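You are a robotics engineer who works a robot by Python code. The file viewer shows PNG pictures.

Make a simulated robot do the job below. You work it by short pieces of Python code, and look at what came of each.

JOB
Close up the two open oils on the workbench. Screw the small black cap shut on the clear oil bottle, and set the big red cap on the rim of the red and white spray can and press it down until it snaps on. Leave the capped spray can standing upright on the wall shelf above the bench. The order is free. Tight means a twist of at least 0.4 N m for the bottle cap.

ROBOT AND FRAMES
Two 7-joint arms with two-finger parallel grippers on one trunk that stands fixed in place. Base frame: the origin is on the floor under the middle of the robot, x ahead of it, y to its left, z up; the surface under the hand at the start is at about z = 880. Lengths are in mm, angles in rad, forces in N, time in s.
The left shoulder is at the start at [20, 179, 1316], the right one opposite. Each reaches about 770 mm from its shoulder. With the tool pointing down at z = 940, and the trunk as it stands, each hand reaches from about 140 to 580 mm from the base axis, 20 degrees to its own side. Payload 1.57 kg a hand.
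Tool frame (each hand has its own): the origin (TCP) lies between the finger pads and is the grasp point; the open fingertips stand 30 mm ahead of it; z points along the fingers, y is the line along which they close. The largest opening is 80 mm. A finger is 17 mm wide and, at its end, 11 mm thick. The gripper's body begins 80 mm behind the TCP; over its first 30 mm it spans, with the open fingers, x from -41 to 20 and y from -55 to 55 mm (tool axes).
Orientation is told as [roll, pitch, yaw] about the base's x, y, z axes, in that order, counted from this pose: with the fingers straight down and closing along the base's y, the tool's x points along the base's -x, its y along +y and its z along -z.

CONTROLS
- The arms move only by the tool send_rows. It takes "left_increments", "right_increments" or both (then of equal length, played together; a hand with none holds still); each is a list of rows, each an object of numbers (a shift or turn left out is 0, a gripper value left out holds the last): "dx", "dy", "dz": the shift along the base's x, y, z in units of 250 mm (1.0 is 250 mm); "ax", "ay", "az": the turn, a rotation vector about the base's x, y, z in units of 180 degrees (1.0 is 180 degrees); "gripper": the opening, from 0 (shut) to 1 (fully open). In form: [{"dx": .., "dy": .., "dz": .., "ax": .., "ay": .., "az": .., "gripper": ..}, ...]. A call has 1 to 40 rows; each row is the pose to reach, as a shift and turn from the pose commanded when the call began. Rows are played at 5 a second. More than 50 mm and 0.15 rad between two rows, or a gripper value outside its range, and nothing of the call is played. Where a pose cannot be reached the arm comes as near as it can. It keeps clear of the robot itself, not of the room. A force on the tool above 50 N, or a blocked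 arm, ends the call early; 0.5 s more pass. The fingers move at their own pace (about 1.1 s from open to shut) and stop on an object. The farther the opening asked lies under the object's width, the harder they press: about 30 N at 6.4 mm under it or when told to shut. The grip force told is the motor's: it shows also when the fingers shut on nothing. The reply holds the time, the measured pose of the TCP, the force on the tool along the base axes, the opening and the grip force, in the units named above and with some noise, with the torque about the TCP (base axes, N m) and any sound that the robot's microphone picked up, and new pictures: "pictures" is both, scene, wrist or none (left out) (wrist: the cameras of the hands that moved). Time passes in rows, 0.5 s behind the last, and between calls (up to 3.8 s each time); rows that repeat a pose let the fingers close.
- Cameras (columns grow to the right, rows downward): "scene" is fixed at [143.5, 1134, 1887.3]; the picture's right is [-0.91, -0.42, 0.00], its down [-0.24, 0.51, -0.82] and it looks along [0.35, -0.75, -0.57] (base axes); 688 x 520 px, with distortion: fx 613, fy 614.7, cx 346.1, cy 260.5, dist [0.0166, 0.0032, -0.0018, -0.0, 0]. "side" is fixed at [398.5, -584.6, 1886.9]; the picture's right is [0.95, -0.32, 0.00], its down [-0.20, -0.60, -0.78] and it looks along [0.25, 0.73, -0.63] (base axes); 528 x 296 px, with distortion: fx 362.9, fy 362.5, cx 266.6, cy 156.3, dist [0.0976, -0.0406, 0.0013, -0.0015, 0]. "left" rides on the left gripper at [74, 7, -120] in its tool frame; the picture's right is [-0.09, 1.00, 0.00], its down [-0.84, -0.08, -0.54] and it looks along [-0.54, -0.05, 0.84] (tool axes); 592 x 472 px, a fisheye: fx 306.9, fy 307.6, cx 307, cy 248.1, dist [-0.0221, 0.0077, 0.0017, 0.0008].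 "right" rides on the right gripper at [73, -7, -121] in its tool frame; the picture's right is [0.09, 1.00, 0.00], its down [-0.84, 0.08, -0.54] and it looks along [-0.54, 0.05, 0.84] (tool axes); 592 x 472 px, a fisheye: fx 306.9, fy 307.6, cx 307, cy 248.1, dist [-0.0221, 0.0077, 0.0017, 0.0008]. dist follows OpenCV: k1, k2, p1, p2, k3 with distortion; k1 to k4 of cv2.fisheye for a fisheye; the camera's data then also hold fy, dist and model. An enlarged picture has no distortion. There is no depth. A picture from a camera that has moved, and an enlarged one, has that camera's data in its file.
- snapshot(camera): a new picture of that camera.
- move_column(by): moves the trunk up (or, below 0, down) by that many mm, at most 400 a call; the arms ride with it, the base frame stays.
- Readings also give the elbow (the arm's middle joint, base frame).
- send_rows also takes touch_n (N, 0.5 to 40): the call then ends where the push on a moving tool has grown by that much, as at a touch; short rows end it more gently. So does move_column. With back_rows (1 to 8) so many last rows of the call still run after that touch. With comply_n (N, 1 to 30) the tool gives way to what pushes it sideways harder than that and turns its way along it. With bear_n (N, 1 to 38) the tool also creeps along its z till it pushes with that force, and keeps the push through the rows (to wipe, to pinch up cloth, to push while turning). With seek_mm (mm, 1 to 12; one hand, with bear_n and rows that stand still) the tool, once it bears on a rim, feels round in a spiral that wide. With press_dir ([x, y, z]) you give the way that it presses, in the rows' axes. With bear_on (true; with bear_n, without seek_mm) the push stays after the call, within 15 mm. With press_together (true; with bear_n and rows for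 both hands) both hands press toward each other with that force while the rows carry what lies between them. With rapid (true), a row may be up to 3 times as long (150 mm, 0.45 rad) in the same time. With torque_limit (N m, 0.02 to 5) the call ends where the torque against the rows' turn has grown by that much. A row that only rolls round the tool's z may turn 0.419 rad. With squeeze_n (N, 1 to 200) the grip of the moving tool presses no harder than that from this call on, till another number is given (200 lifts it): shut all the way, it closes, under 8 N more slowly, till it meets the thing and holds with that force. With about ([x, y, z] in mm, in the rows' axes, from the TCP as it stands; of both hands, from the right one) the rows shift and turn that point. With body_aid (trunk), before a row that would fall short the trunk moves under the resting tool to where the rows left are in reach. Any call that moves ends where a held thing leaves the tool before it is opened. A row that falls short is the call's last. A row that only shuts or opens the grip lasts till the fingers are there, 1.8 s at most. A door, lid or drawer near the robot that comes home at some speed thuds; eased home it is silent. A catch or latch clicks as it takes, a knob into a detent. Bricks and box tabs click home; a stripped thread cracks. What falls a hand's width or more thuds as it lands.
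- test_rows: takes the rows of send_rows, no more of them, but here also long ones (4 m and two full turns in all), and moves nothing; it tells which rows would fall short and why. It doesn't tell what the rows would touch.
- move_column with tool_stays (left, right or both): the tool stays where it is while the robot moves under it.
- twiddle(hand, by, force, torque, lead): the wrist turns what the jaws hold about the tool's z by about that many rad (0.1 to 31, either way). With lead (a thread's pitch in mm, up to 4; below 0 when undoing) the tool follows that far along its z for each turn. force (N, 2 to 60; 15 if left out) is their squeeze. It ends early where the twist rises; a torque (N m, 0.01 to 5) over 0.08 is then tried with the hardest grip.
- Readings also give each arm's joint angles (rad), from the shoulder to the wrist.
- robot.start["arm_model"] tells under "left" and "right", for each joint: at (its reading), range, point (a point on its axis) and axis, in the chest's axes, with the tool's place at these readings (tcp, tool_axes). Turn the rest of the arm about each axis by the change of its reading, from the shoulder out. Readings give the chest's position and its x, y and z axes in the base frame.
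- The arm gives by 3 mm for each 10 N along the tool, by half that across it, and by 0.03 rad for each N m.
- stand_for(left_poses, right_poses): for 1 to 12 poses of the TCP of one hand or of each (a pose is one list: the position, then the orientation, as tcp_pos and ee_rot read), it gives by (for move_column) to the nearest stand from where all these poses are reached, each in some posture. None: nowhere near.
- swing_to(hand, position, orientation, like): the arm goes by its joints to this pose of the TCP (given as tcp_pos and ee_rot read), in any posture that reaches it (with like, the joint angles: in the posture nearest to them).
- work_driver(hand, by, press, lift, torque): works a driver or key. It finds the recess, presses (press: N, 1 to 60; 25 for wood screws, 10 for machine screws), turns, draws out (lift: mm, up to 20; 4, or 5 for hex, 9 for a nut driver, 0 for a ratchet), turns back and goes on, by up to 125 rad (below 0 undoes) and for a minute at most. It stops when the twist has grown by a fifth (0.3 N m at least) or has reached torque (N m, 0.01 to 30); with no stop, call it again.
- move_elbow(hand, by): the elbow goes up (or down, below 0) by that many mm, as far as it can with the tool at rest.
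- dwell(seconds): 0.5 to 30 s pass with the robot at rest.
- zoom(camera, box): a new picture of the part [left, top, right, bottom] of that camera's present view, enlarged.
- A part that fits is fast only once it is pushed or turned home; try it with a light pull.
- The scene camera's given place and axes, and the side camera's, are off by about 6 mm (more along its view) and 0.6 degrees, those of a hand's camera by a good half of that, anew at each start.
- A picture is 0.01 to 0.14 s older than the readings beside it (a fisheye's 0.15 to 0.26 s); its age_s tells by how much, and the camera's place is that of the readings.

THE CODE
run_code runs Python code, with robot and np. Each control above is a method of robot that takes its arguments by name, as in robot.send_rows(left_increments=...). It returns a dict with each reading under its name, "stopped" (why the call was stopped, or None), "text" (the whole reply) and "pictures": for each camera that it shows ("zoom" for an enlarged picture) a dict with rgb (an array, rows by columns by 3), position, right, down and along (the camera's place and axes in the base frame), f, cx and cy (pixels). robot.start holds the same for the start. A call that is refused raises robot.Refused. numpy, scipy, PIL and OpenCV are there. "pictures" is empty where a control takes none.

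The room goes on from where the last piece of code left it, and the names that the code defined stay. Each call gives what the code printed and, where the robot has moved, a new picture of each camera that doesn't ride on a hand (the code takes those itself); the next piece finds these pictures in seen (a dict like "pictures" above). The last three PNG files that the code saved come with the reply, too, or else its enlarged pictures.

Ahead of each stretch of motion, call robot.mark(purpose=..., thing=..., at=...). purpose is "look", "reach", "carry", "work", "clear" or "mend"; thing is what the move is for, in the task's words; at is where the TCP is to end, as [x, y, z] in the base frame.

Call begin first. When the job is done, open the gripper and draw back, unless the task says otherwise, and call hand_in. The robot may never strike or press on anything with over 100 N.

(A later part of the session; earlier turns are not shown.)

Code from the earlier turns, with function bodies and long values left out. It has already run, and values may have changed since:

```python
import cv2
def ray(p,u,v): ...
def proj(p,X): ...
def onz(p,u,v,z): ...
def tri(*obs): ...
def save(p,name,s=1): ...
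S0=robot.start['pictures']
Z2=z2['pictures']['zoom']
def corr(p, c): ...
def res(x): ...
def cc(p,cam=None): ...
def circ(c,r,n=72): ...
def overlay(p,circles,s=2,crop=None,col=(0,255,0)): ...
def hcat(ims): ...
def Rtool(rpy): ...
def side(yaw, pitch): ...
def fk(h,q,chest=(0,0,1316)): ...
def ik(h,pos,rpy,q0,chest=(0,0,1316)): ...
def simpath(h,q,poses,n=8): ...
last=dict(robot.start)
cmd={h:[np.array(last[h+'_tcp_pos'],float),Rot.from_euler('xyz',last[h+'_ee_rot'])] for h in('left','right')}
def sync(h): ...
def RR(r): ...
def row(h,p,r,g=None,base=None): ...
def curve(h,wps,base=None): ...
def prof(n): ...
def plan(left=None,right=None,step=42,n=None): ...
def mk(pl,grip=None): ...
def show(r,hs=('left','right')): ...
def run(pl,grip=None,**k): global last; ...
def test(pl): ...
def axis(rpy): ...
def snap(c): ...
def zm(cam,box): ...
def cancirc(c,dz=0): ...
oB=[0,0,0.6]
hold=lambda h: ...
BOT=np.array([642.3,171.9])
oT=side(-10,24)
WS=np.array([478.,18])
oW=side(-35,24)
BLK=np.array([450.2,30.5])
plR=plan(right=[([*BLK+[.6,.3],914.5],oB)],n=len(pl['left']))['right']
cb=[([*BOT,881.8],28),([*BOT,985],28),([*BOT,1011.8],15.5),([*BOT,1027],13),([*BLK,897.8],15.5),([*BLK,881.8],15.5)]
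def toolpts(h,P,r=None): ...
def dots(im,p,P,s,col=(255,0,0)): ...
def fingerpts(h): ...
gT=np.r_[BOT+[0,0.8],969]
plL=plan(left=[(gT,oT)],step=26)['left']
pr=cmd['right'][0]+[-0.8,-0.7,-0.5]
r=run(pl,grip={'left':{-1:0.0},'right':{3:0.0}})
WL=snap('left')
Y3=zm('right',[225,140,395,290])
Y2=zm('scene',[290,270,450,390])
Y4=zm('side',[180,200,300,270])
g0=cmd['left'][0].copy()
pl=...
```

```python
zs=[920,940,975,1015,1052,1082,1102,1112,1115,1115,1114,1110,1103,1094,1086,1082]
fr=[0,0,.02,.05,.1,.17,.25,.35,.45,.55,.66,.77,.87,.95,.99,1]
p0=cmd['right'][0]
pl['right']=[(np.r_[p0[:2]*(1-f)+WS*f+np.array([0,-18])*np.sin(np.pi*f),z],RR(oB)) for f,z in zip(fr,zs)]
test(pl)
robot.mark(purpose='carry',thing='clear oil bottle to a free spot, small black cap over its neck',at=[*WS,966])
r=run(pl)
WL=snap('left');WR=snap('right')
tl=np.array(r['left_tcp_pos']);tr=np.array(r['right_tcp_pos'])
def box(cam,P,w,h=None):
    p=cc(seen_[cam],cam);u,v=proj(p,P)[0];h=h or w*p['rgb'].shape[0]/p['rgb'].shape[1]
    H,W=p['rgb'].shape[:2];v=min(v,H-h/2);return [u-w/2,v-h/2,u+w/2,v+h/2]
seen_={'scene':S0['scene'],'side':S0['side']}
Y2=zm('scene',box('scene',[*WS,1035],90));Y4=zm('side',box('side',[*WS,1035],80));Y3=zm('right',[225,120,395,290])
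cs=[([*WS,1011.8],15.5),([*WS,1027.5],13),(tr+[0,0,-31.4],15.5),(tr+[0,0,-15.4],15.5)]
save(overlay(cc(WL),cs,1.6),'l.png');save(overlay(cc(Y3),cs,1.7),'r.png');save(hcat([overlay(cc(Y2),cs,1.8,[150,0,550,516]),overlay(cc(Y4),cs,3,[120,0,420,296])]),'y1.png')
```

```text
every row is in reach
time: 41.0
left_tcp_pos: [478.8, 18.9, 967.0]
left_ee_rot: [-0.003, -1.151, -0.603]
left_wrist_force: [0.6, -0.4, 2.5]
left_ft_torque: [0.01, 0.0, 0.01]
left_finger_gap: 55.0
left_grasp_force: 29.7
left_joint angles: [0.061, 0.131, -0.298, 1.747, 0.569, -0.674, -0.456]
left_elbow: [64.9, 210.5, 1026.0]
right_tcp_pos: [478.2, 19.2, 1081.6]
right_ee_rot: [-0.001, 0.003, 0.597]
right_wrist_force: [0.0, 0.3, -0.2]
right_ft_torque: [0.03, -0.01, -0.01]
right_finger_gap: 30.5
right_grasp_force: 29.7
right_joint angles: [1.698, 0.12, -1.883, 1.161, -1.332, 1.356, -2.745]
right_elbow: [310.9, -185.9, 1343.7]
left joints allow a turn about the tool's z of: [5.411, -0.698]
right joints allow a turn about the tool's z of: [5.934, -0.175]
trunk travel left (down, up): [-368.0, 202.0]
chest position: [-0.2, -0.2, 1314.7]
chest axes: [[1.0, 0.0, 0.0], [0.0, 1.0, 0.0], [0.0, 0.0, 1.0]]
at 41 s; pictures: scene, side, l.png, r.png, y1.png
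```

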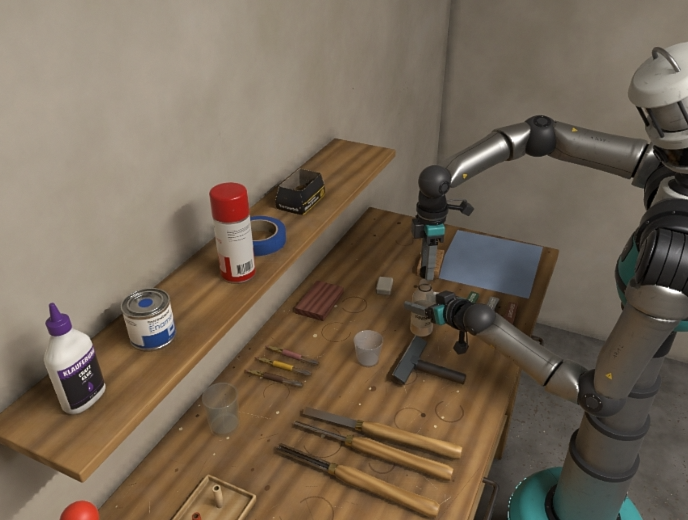

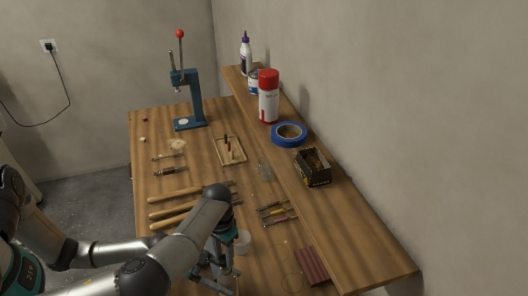

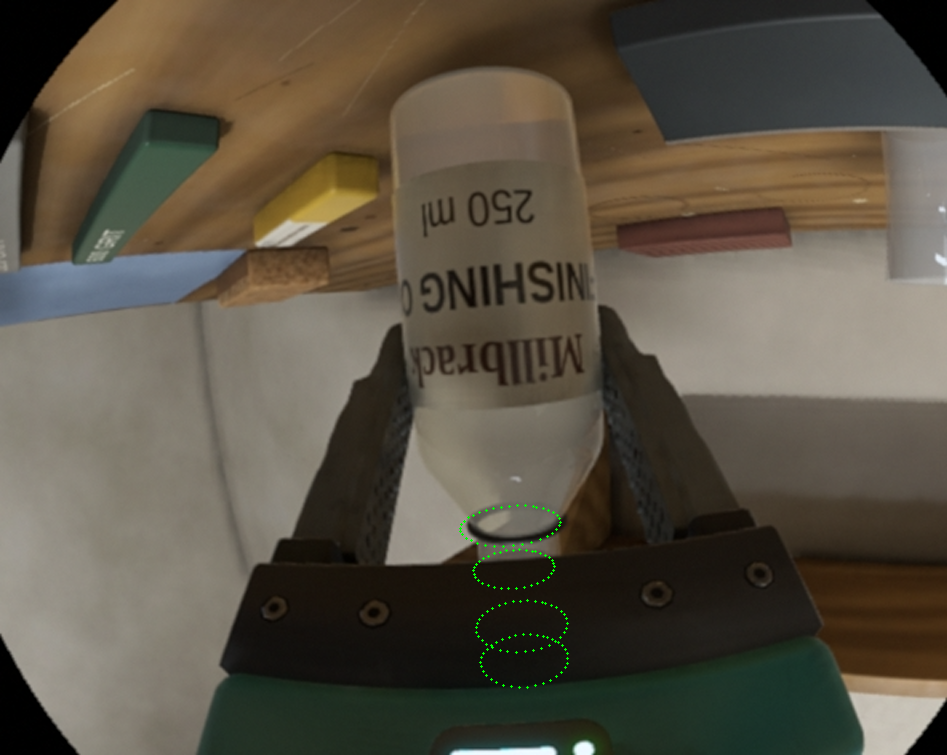

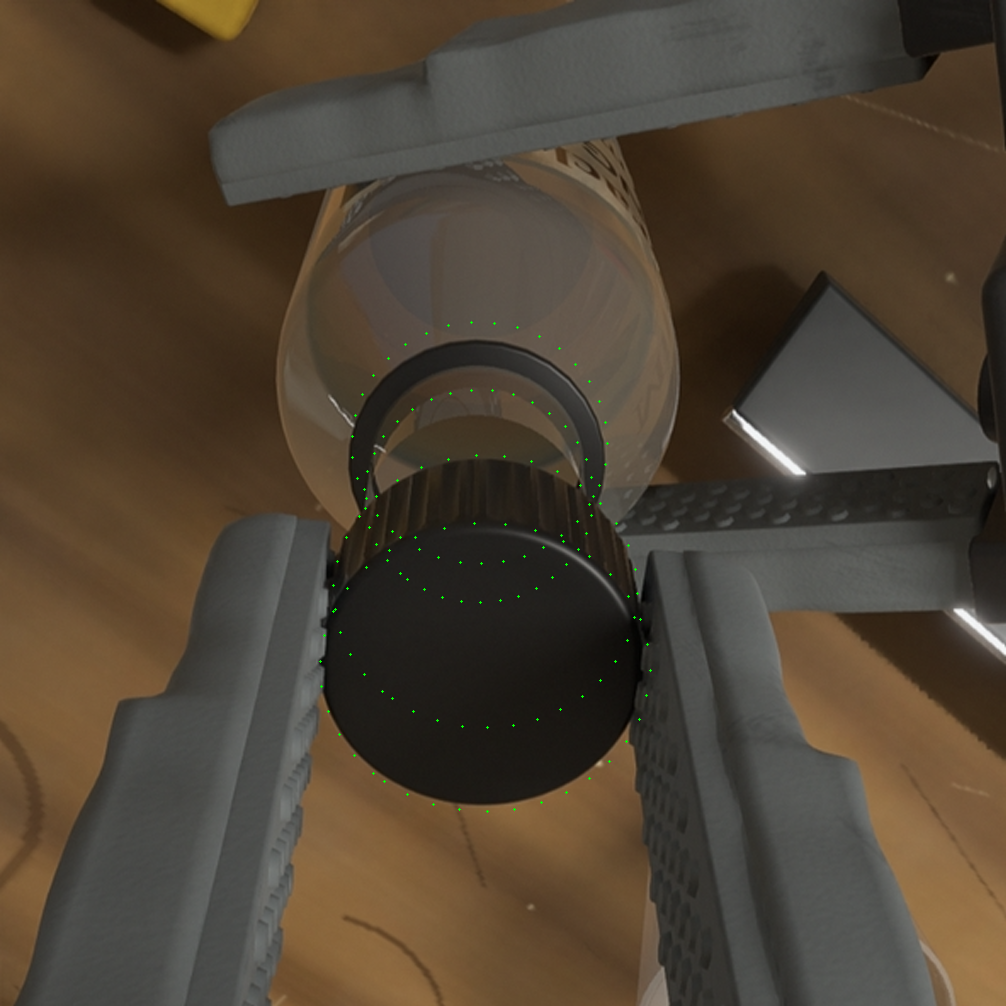

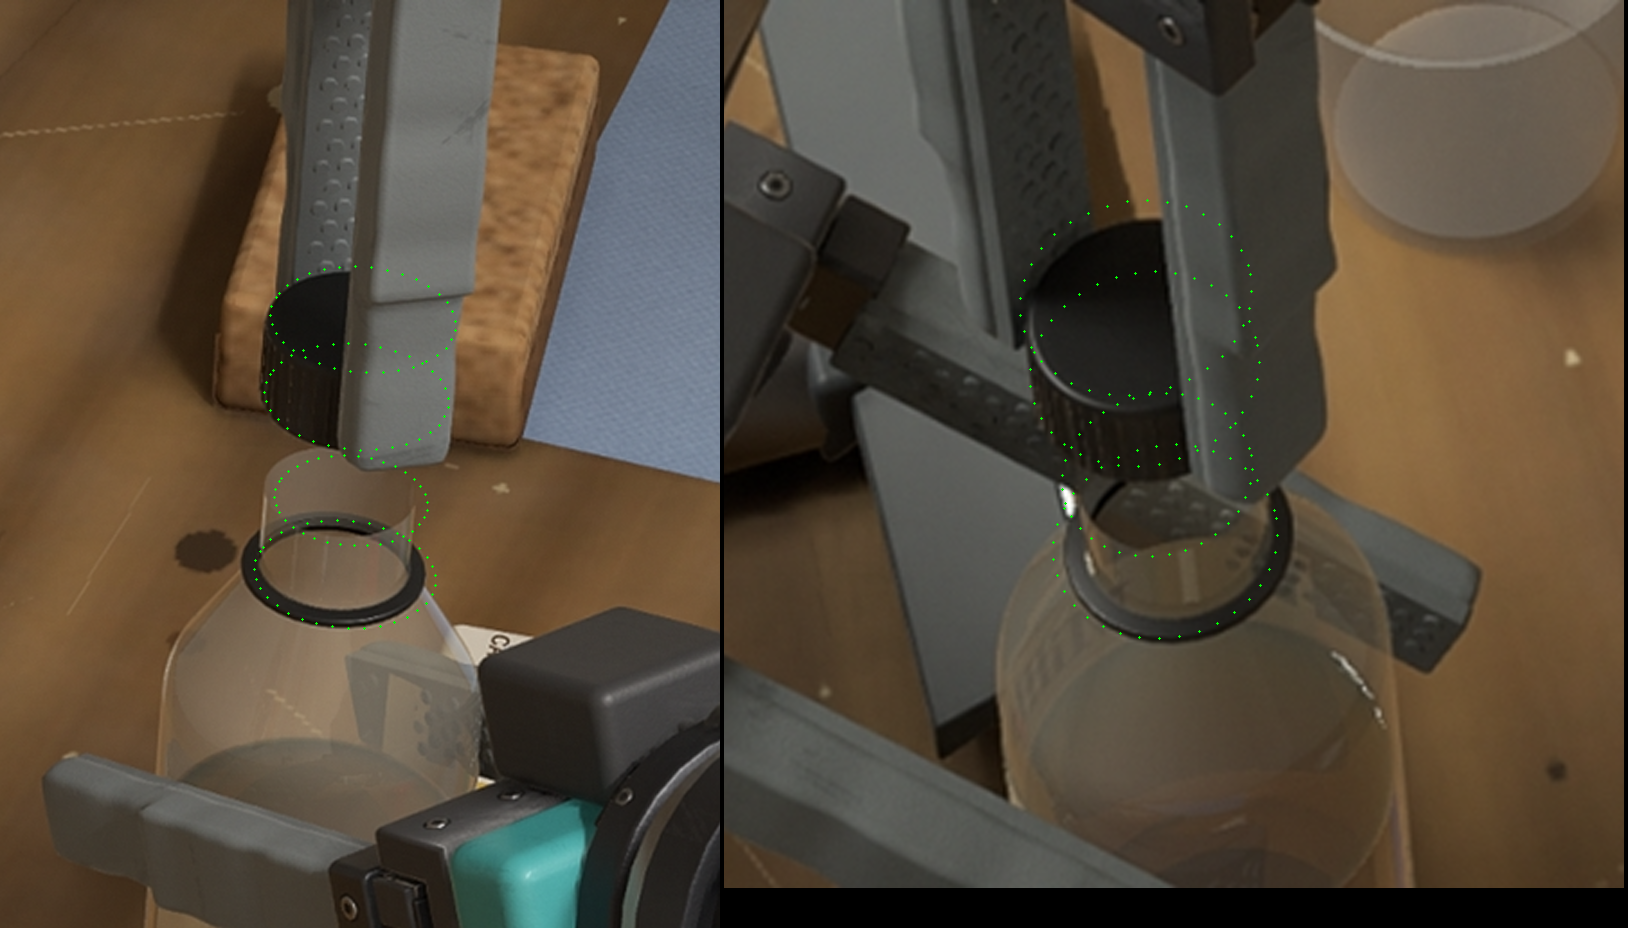

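```python
p0=cmd['right'][0].copy();o=cmd['right'][1]
robot.mark(purpose='carry',thing='small black cap onto the neck of the oil bottle',at=[479.5,19,1050])
ds=[5,10,14,17,19.5,22,24,26,28,30,32,34,36,38,40]
r=run({'right':[(p0+[1.35,-0.25,-d],o) for d in ds]},touch_n=4)
def look():
    global Y2,Y4,Y5,Y3
    Y2=zm('scene',box('scene',[*WS,1025],80));Y4=zm('side',box('side',[*WS,1025],80));Y5=zm('left',[265,270,385,380]);Y3=zm('right',[225,120,395,290])
    save(hcat([overlay(cc(Y2),[],1.4,[150,0,550,516]),overlay(cc(Y4),[],2.4,[120,0,420,296])]),'y1.png');save(hcat([Y5['rgb'][::-1,::-1],Y3['rgb']]),'w.png')
look()
```

```text
time: 44.0
left_tcp_pos: [478.7, 18.9, 967.0]
left_ee_rot: [-0.004, -1.152, -0.603]
left_wrist_force: [1.1, 0.3, 1.1]
left_ft_torque: [-0.03, -0.1, 0.01]
left_finger_gap: 55.0
left_grasp_force: 30.3
left_joint angles: [0.061, 0.133, -0.298, 1.747, 0.571, -0.674, -0.456]
left_elbow: [64.9, 210.5, 1026.0]
right_tcp_pos: [480.2, 16.4, 1051.6]
right_ee_rot: [-0.001, 0.003, 0.597]
right_wrist_force: [-1.6, -0.5, 0.5]
right_ft_torque: [-0.01, 0.03, 0.0]
right_finger_gap: 30.5
right_grasp_force: 29.9
right_joint angles: [1.641, 0.108, -1.902, 1.134, -1.365, 1.312, -2.752]
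right_elbow: [313.3, -185.3, 1328.0]
right joints allow a turn about the tool's z of: [5.934, -0.175]
trunk travel left (down, up): [-368.0, 202.0]
chest position: [-0.3, -0.2, 1314.6]
chest axes: [[1.0, 0.0, 0.0001], [0.0, 1.0, 0.0], [-0.0001, 0.0, 1.0]]
stopped in row 12 (right hand): the force on the tool changed by as much as was asked; the commanded pose now lies on the row's line, as far along as the tool got
at 44 s; pictures: scene, side, y1.png, w.png
```

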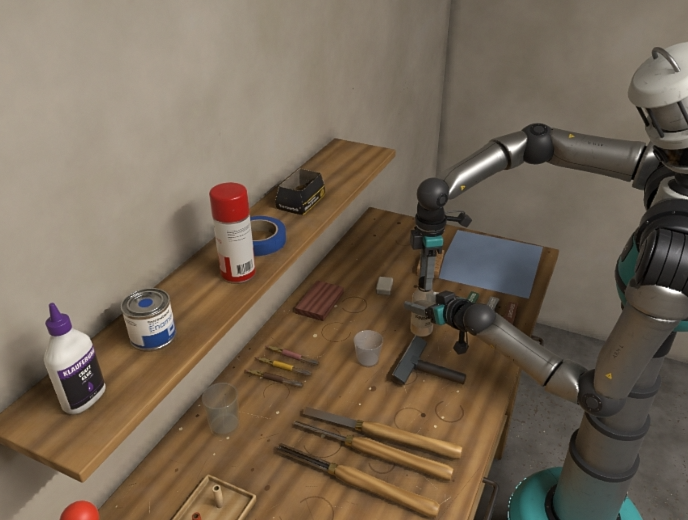

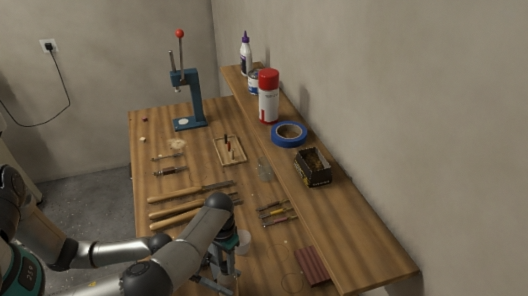

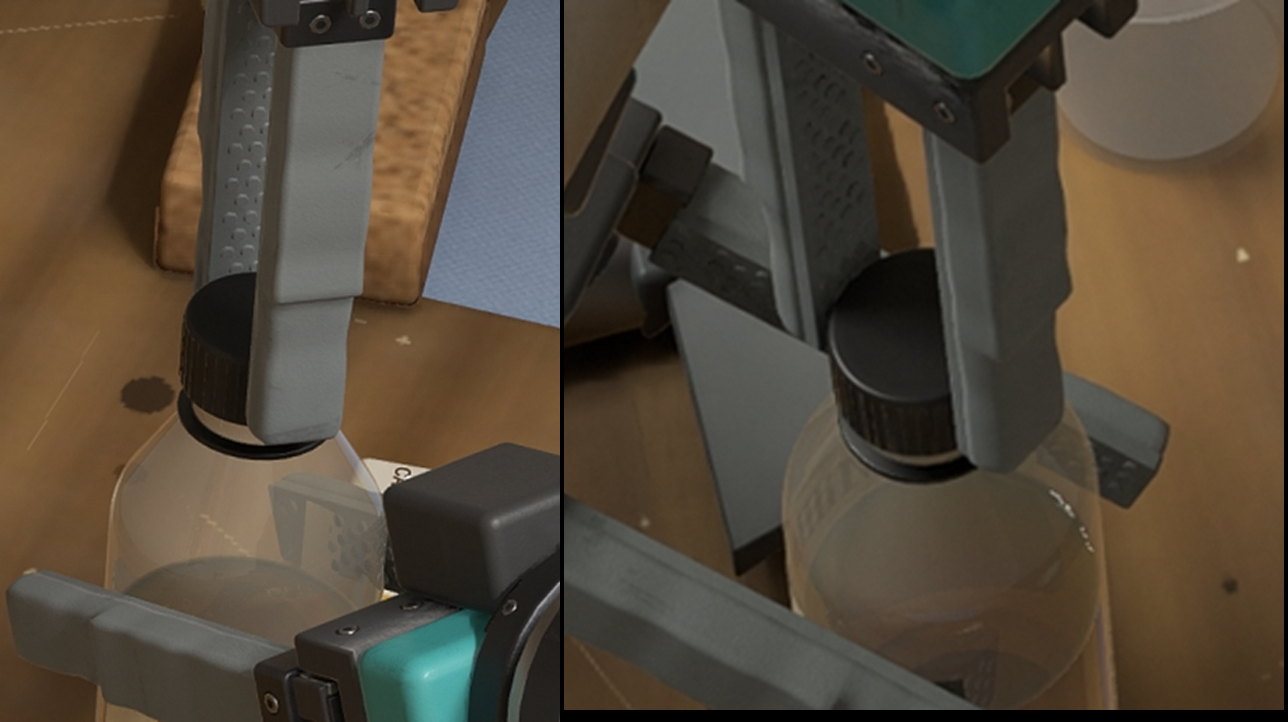

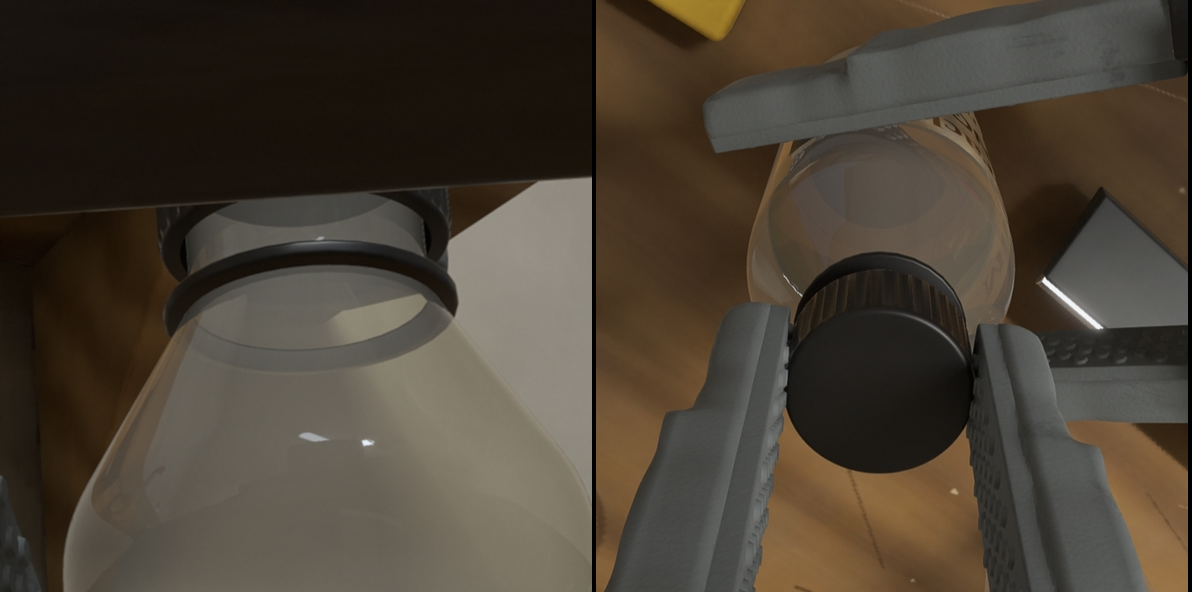

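```python
ang=np.cumsum([.1,.18]+[.25]*13+[.2,.17]+[.15]*12+[.08]);print(ang[-1],len(ang))
rows=[{'az':float(-a/np.pi)} for a in ang]
t=robot.test_rows(right_increments=rows)['text'];print(t)
if t.startswith('every'):
    robot.mark(purpose='work',thing='screw the small black cap shut on the oil bottle',at=[480,17,1047])
    r=robot.send_rows(right_increments=rows,bear_n=5,torque_limit=0.55);last={**last,**r};sync('right');print(r['text'])
    look()
```

```text
5.780000000000005 30
every row is in reach
time: 49.1
left_tcp_pos: [478.4, 18.9, 967.0]
left_ee_rot: [-0.003, -1.155, -0.605]
left_wrist_force: [-0.4, -0.5, -0.9]
left_ft_torque: [0.0, -0.08, 0.41]
left_finger_gap: 55.0
left_grasp_force: 29.9
left_joint angles: [0.061, 0.136, -0.302, 1.747, 0.578, -0.67, -0.457]
left_elbow: [67.5, 211.0, 1029.7]
right_tcp_pos: [479.9, 17.0, 1050.5]
right_ee_rot: [0.0, 0.002, 2.287]
right_wrist_force: [-1.0, -0.3, -0.3]
right_ft_torque: [-0.03, 0.0, -0.43]
right_finger_gap: 30.5
right_grasp_force: 30.3
right_joint angles: [1.765, 0.044, -2.155, 1.131, -1.119, 1.159, 1.789]
right_elbow: [309.7, -168.0, 1355.7]
right joints allow a turn about the tool's z of: [1.396, -4.712]
trunk travel left (down, up): [-368.0, 202.0]
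chest position: [0.5, -0.2, 1314.5]
chest axes: [[1.0, 0.0, 0.0001], [0.0, 1.0, 0.0002], [-0.0001, -0.0002, 1.0]]
stopped in row 23 (right hand): the torque grew by the amount asked; the commanded pose is now the measured one
at 49 s; pictures: scene, side, y1.png, w.png
```

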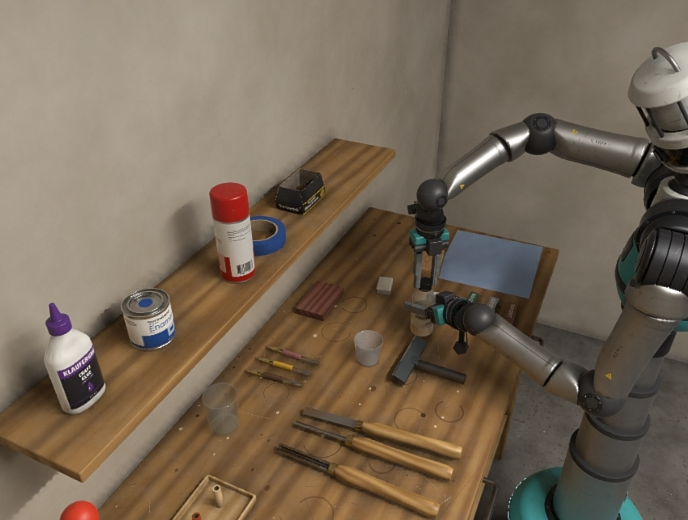

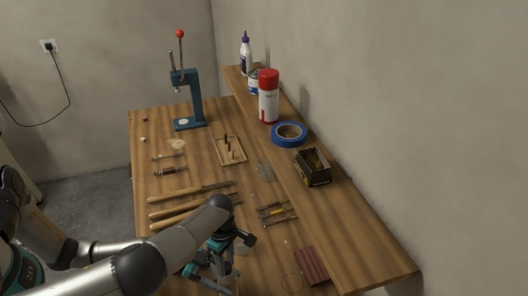

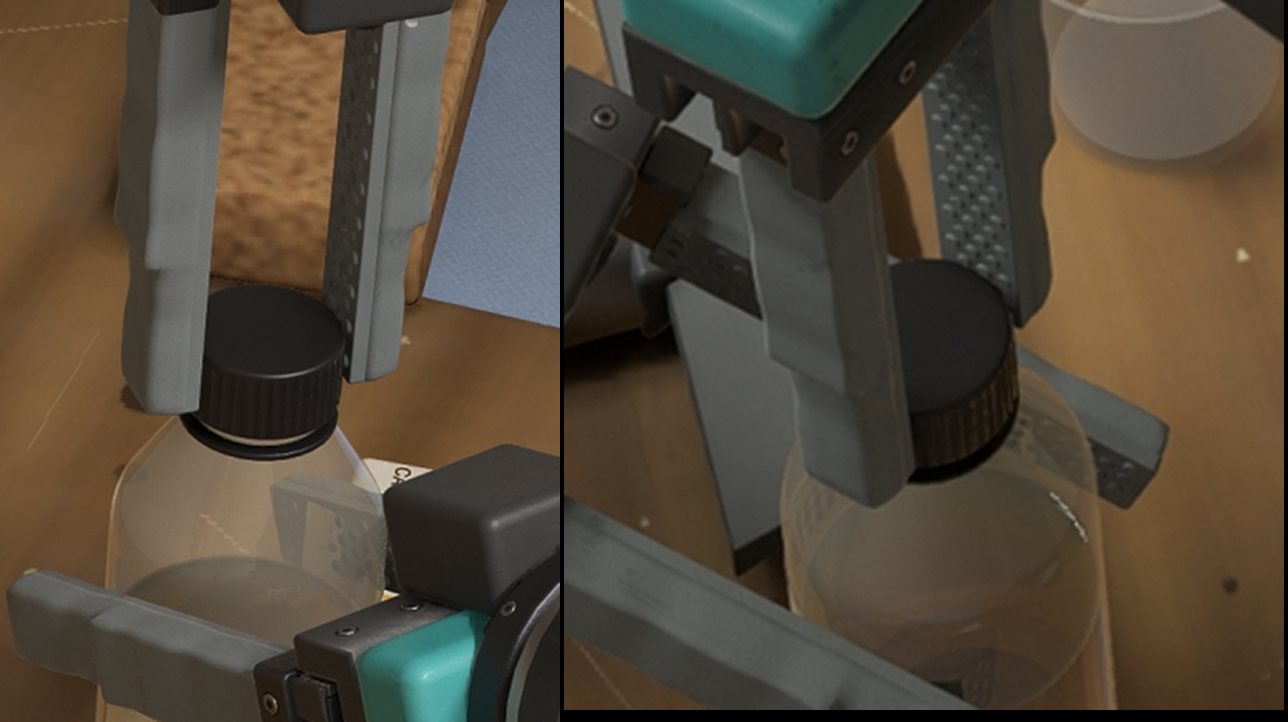

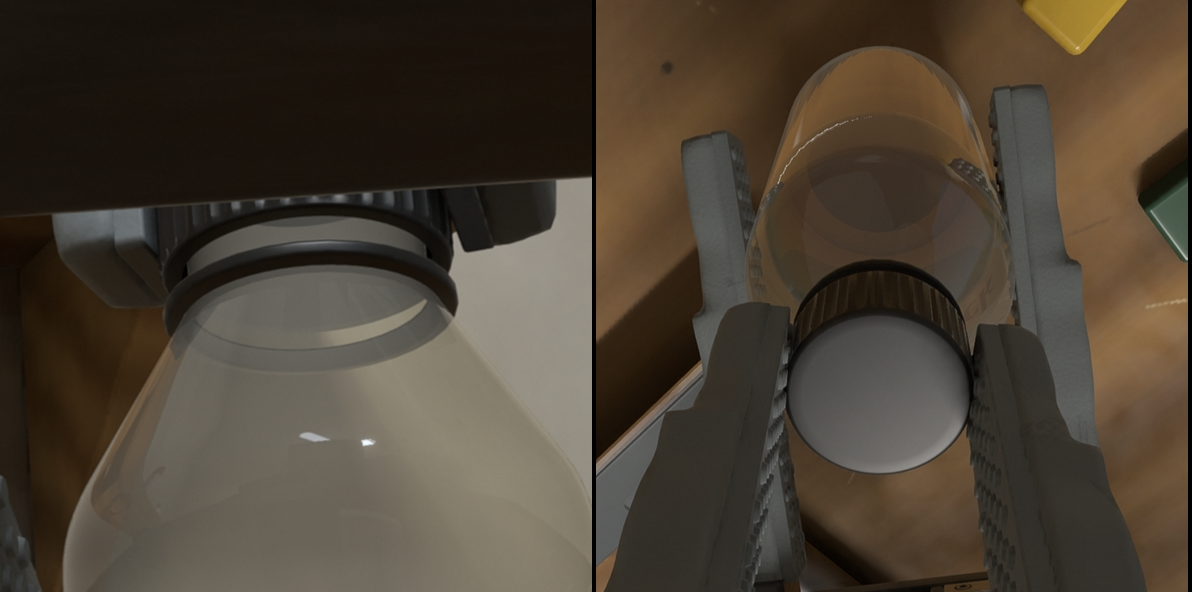

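```python
rows=[{'az':float(-a/np.pi),'dz':-0.5/250} for a in (.025,.05,.07,.09,.105,.105)]
r=robot.send_rows(right_increments=rows,torque_limit=1.25);last={**last,**r};print(r['text'])
```

```text
time: 50.7
left_tcp_pos: [478.3, 18.7, 965.2]
left_ee_rot: [-0.002, -1.153, -0.643]
left_wrist_force: [0.4, 1.2, -1.9]
left_ft_torque: [0.02, -0.06, -0.75]
left_finger_gap: 55.0
left_grasp_force: 29.8
left_joint angles: [0.079, 0.173, -0.319, 1.737, 0.642, -0.668, -0.487]
left_elbow: [69.2, 218.6, 1028.2]
right_tcp_pos: [479.5, 17.4, 1050.4]
right_ee_rot: [-0.001, 0.003, 2.234]
right_wrist_force: [0.3, -1.5, 2.6]
right_ft_torque: [0.05, 0.02, 0.72]
right_finger_gap: 30.5
right_grasp_force: 29.4
right_joint angles: [1.768, 0.042, -2.161, 1.134, -1.115, 1.155, 1.843]
right_elbow: [307.3, -168.0, 1357.6]
right joints allow a turn about the tool's z of: [1.222, -4.887]
trunk travel left (down, up): [-368.0, 202.0]
chest position: [0.6, 0.2, 1314.5]
chest axes: [[1.0, 0.0, 0.0], [0.0, 1.0, 0.0], [0.0, 0.0, 1.0]]
at 51 s; pictures: scene, side
```

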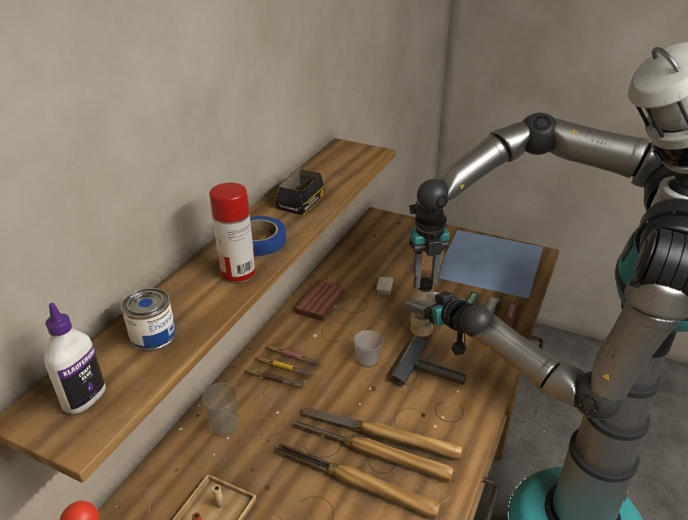

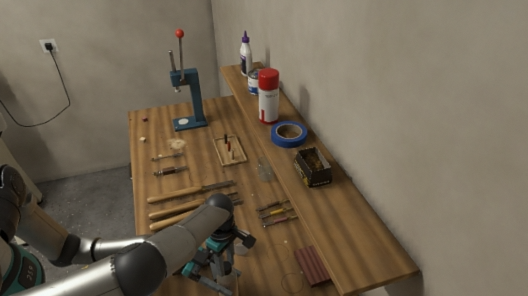

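```python
sync('right');p0=cmd['right'][0].copy();o=cmd['right'][1]
plR=plan(right=[(p0+[0,0,35],o),(p0+[-15,-45,85],o),([400,-170,1170],o)],step=40)['right']
test({'right':plR})
robot.mark(purpose='clear',thing='small black cap, now tight on the oil bottle',at=[400,-170,1170])
r=run({'right':[hold('right')]+plR},grip={'right':{0:0.62,4:1.0}})
look()
```

```text
every row is in reach
time: 54.0
left_tcp_pos: [478.6, 18.5, 965.2]
left_ee_rot: [0.0, -1.151, -0.622]
left_wrist_force: [-1.7, 0.8, -0.6]
left_ft_torque: [0.05, -0.01, 0.03]
left_finger_gap: 55.0
left_grasp_force: 29.8
left_joint angles: [0.07, 0.15, -0.307, 1.745, 0.6, -0.674, -0.468]
left_elbow: [66.8, 214.7, 1025.9]
right_tcp_pos: [399.7, -170.5, 1166.9]
right_ee_rot: [-0.002, 0.004, 2.198]
right_wrist_force: [-0.1, -0.1, 0.1]
right_ft_torque: [-0.02, 0.02, -0.01]
right_finger_gap: 80.0
right_grasp_force: 0.1
right_joint angles: [2.182, 0.75, -2.169, 1.838, -1.187, 1.323, 1.85]
right_elbow: [216.7, -360.2, 1429.5]
right joints allow a turn about the tool's z of: [1.222, -4.887]
trunk travel left (down, up): [-368.0, 202.0]
chest position: [-0.5, 0.2, 1314.1]
chest axes: [[1.0, 0.0, 0.0], [0.0, 1.0, 0.0001], [0.0, -0.0001, 1.0]]
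at 54 s; pictures: scene, side, y1.png, w.png
```

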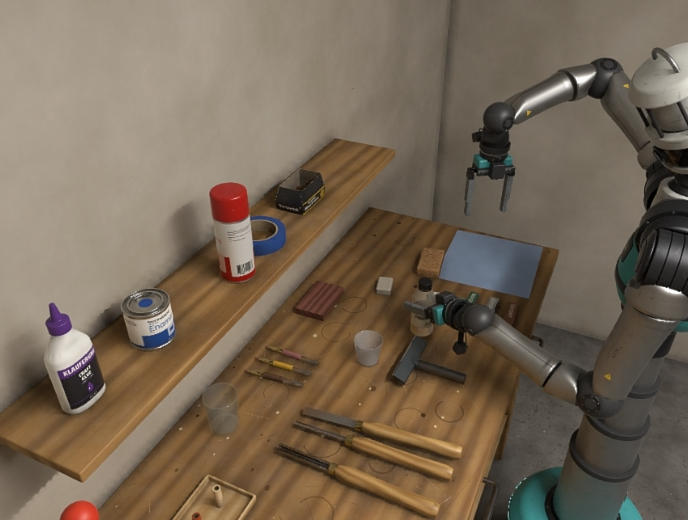

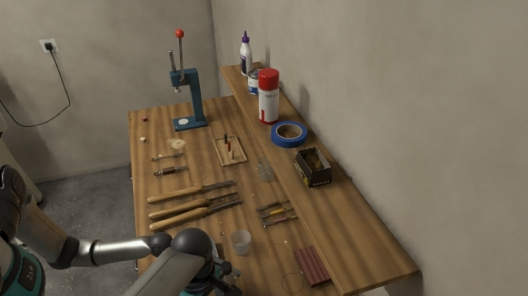

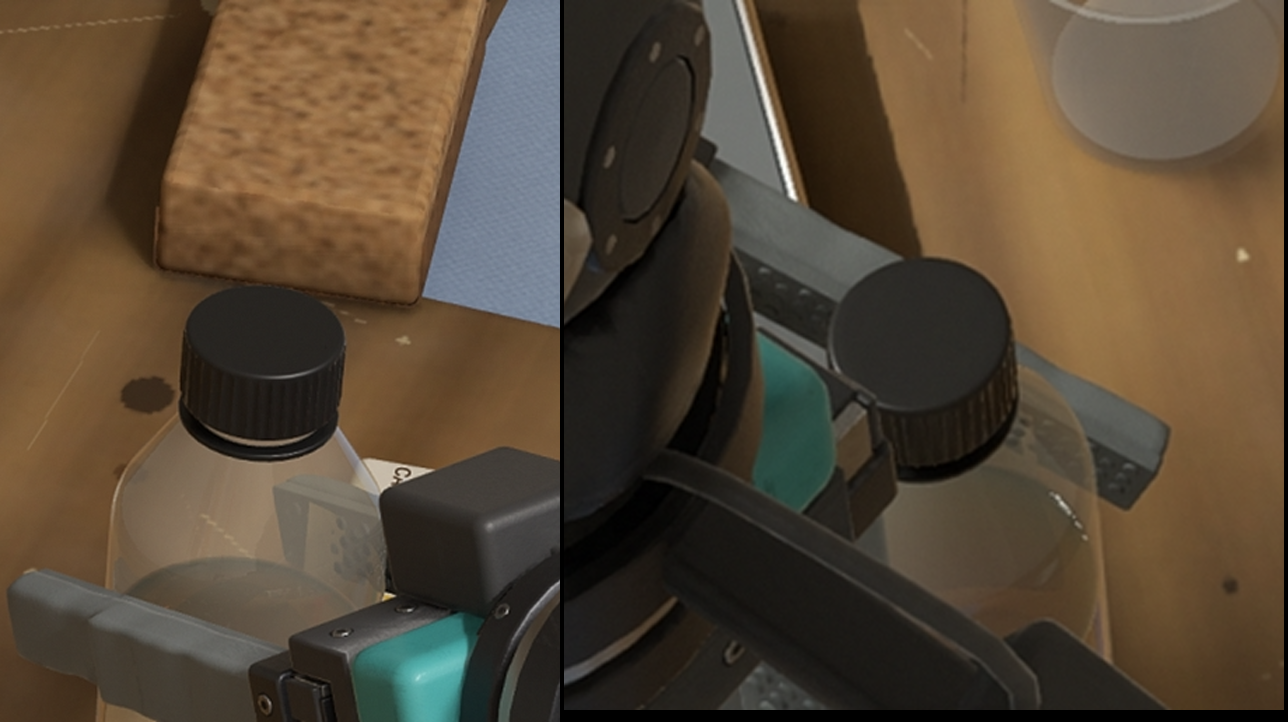

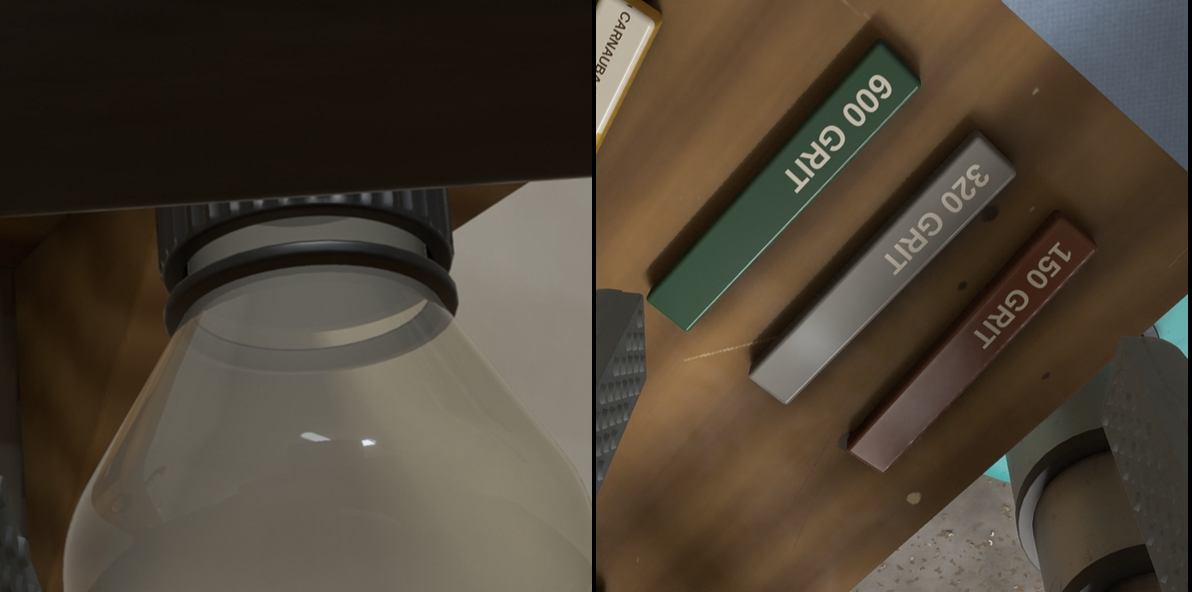

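```python
pl=plan(left=[([484,19,986],side(-34.5,24)),([545,38,996],side(-29,24)),([615,88,996],side(-20,24)),(g0+[-1,-8,20],side(-11,24)),(g0+[0.5,0,-2],oT)],step=28)
test(pl)
robot.mark(purpose='carry',thing='closed oil bottle back to its place',at=[float(v) for v in g0])
r=run(pl)
Y2=zm('scene',[290,270,450,390]);WL=snap('left');save(hcat([Y2['rgb'],WL['rgb']]),'y1.png')
```

```text
every row is in reach
time: 57.2
left_tcp_pos: [642.6, 174.0, 968.1]
left_ee_rot: [-0.004, -1.15, -0.183]
left_wrist_force: [0.9, 0.5, -2.0]
left_ft_torque: [0.01, -0.01, 0.03]
left_finger_gap: 55.0
left_grasp_force: 29.5
left_joint angles: [0.508, 0.126, -0.099, 1.1, 0.468, -0.471, -0.342]
left_elbow: [186.4, 212.4, 1072.1]
right_tcp_pos: [400.1, -170.0, 1166.9]
right_ee_rot: [-0.002, 0.004, 2.198]
right_wrist_force: [0.4, 0.4, -0.8]
right_ft_torque: [-0.01, -0.01, 0.05]
right_finger_gap: 80.0
right_grasp_force: 0.0
right_joint angles: [2.182, 0.749, -2.169, 1.836, -1.185, 1.323, 1.85]
right_elbow: [215.5, -357.9, 1432.3]
left joints allow a turn about the tool's z of: [5.76, -1.571]
trunk travel left (down, up): [-368.0, 202.0]
chest position: [-0.4, 0.4, 1314.1]
chest axes: [[1.0, 0.0, -0.0001], [0.0, 1.0, -0.0001], [0.0001, 0.0001, 1.0]]
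at 57 s; pictures: scene, side, y1.png
```

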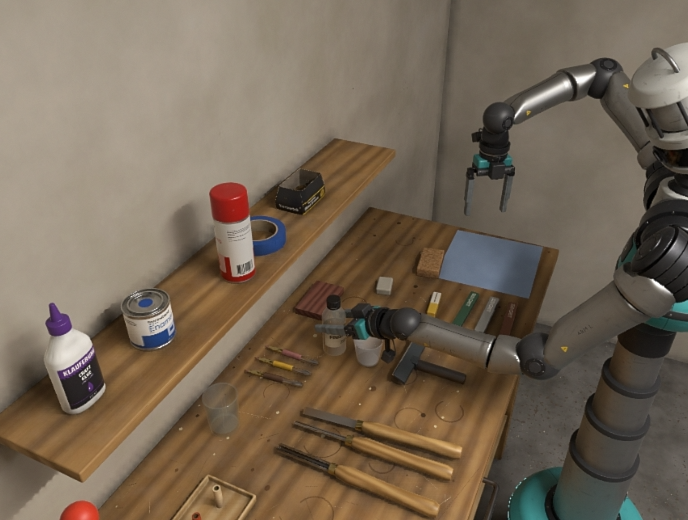

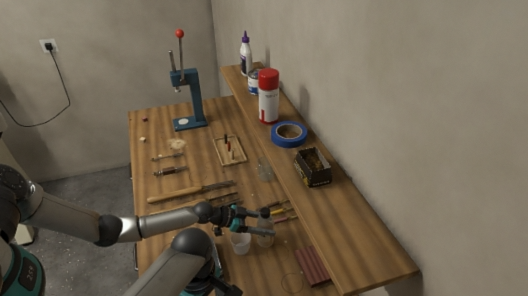

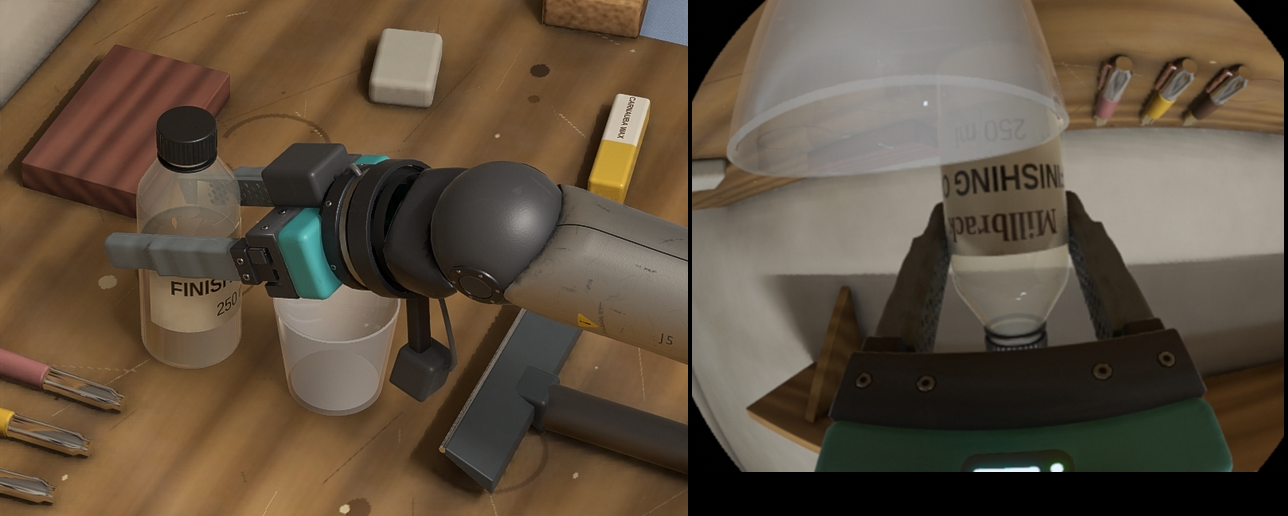

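```python
p0=cmd['left'][0].copy();o=cmd['left'][1]
r=run({'left':[(p0+[0,0,-2],o),(p0+[0,0,-3.5],o)]})
if r['left_wrist_force'][2]>-1 or r['left_tcp_pos'][2]<966.3:
    p0=cmd['left'][0].copy();end=np.array([450,235,1120.])
    plL=plan(left=[(p0-45*axis(oT),oT),(p0-90*axis(oT),oT),(end,oT)],step=38)['left']
    test({'left':plL})
    robot.mark(purpose='clear',thing='closed oil bottle',at=[float(v) for v in end])
    r=run({'left':[hold('left')]+plL},grip={'left':{0:1.0}})
Y2=zm('scene',[290,270,410,390]);Y1=zm('scene',[150,160,330,330]);Y4=zm('side',[210,50,350,150]);WL=snap('left')
save(hcat([Z2['rgb'],Y2['rgb']]),'y1.png');save(hcat([Y1['rgb'],Y4['rgb']]),'y2.png');save(hcat([S0['scene']['rgb'],snap('scene')['rgb']]),'y3.png')
```

```text
time: 57.8
left_tcp_pos: [642.9, 173.3, 965.8]
left_ee_rot: [-0.004, -1.152, -0.181]
left_wrist_force: [0.3, 0.3, 0.8]
left_ft_torque: [-0.03, 0.05, -0.03]
left_finger_gap: 55.0
left_grasp_force: 30.3
left_joint angles: [0.51, 0.126, -0.103, 1.086, 0.476, -0.459, -0.347]
left_elbow: [185.0, 214.3, 1078.3]
right_tcp_pos: [399.9, -170.1, 1166.9]
right_ee_rot: [-0.002, 0.004, 2.198]
right_wrist_force: [0.2, 0.2, -0.2]
right_ft_torque: [0.0, 0.0, -0.01]
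right_finger_gap: 80.0
right_grasp_force: 0.2
right_joint angles: [2.182, 0.749, -2.169, 1.836, -1.185, 1.323, 1.85]
right_elbow: [215.5, -357.9, 1432.3]
left joints allow a turn about the tool's z of: [5.76, -1.571]
trunk travel left (down, up): [-368.0, 202.0]
chest position: [-0.6, 0.3, 1314.1]
chest axes: [[1.0, 0.0, 0.0001], [0.0, 1.0, 0.0], [-0.0001, 0.0, 1.0]]
every row is in reach
time: 61.0
left_tcp_pos: [450.4, 238.0, 1121.4]
left_ee_rot: [-0.004, -1.152, -0.183]
left_wrist_force: [-0.4, -0.4, 0.5]
left_ft_torque: [0.0, -0.01, 0.0]
left_finger_gap: 80.0
left_grasp_force: 0.1
left_joint angles: [0.01, 0.307, 0.229, 2.3, 0.543, -1.192, -0.098]
left_elbow: [50.4, 272.6, 1039.8]
right_tcp_pos: [401.4, -170.9, 1166.3]
right_ee_rot: [-0.002, 0.004, 2.198]
right_wrist_force: [-0.2, 0.3, -0.6]
right_ft_torque: [-0.01, -0.02, 0.02]
right_finger_gap: 80.0
right_grasp_force: 0.1
right_joint angles: [2.18, 0.749, -2.169, 1.836, -1.187, 1.323, 1.848]
right_elbow: [217.4, -361.3, 1432.1]
left joints allow a turn about the tool's z of: [4.363, -1.222]
trunk travel left (down, up): [-368.0, 202.0]
chest position: [0.7, 0.5, 1314.9]
chest axes: [[1.0, 0.0, 0.0], [0.0, 1.0, 0.0], [0.0, 0.0, 1.0]]
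at 61 s; pictures: scene, side, y1.png, y2.png, y3.png
```

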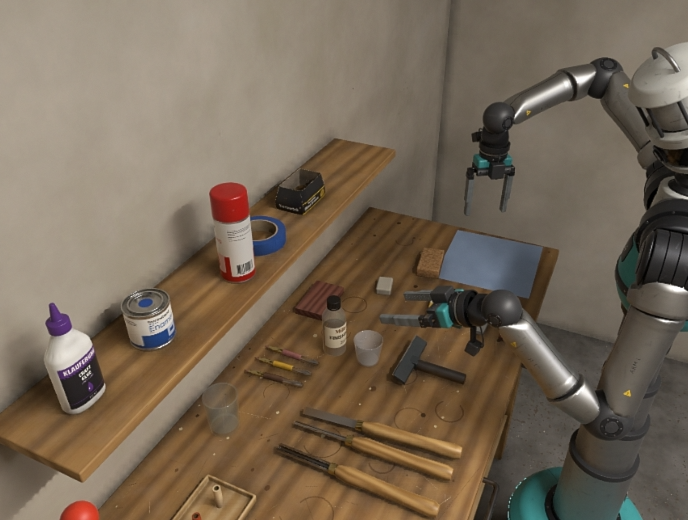

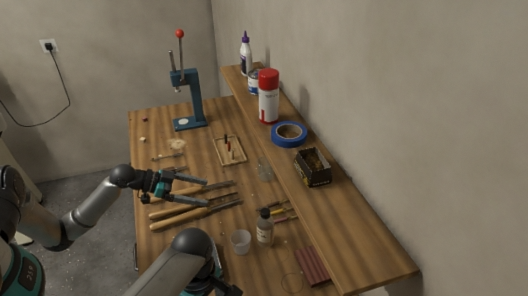

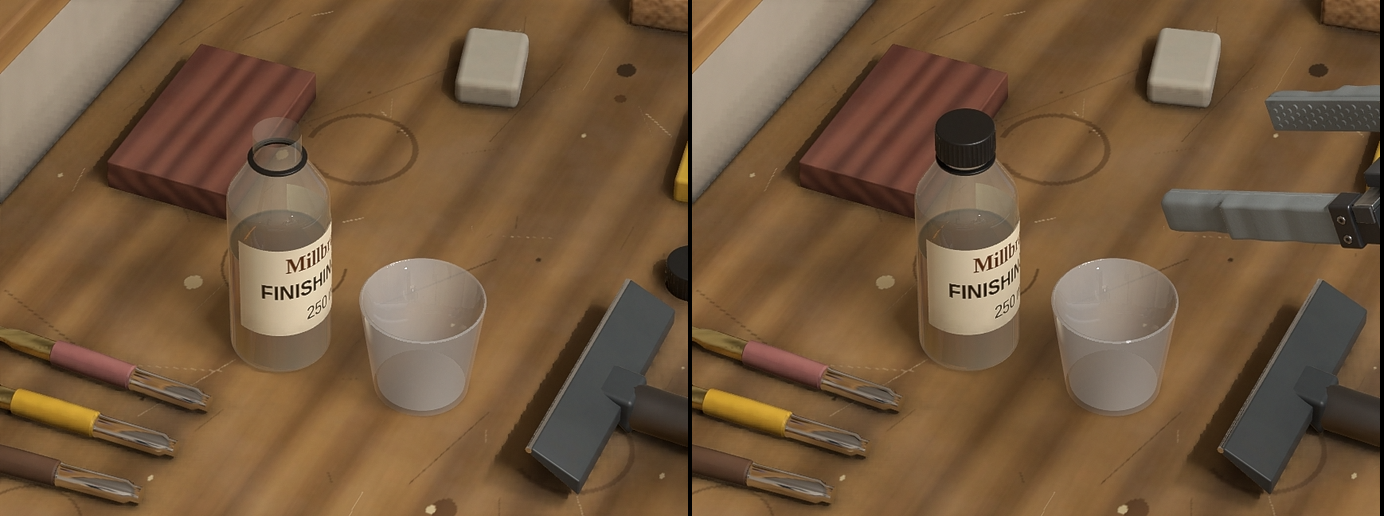

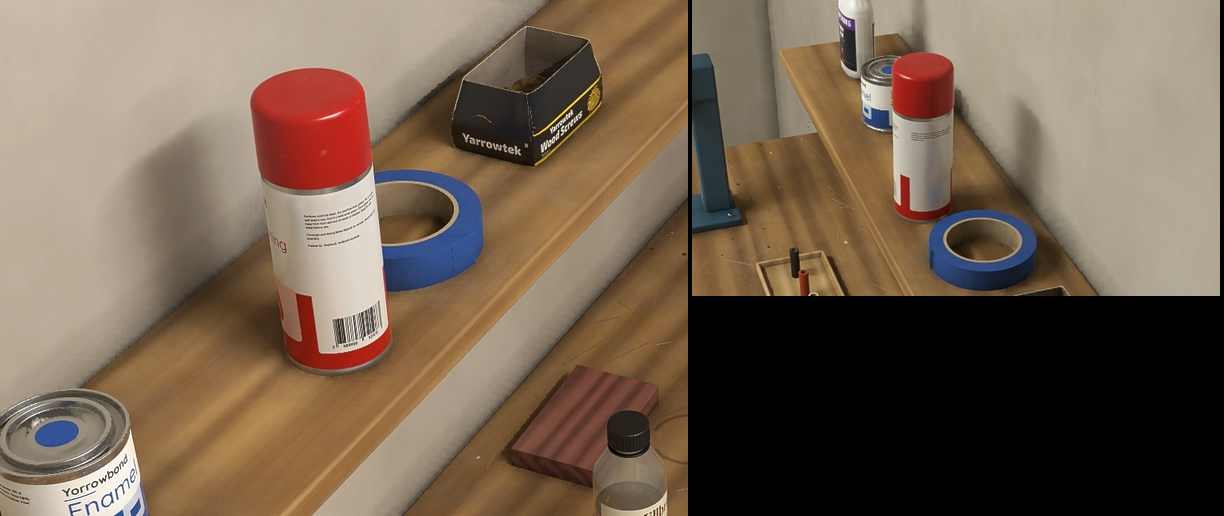

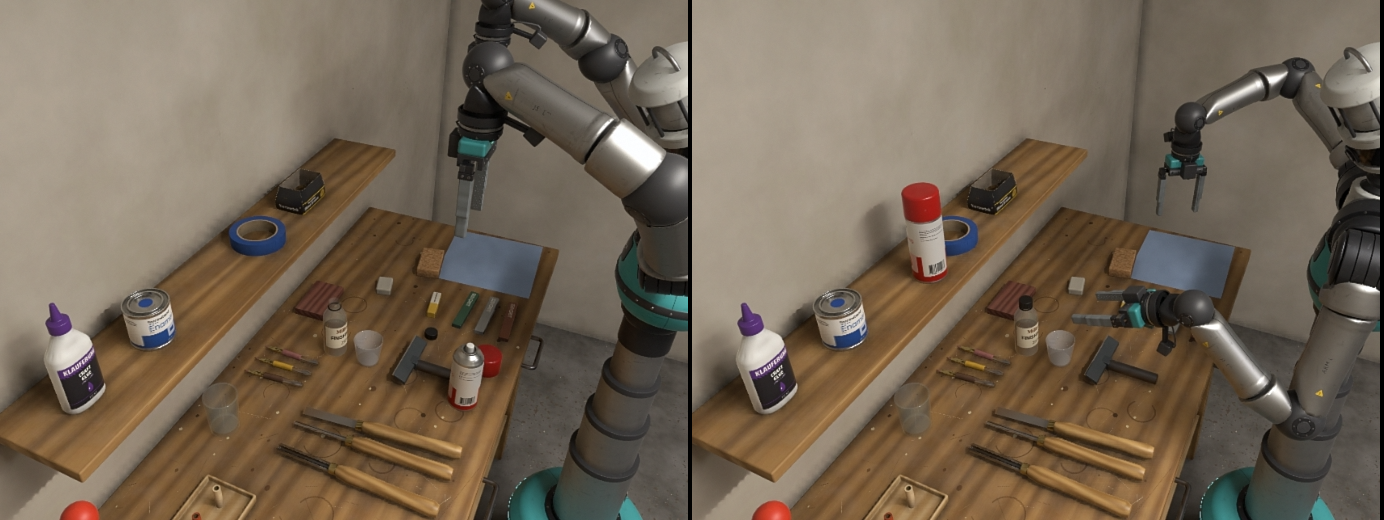

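Request:
hand_in()

```text
Handed in.
```

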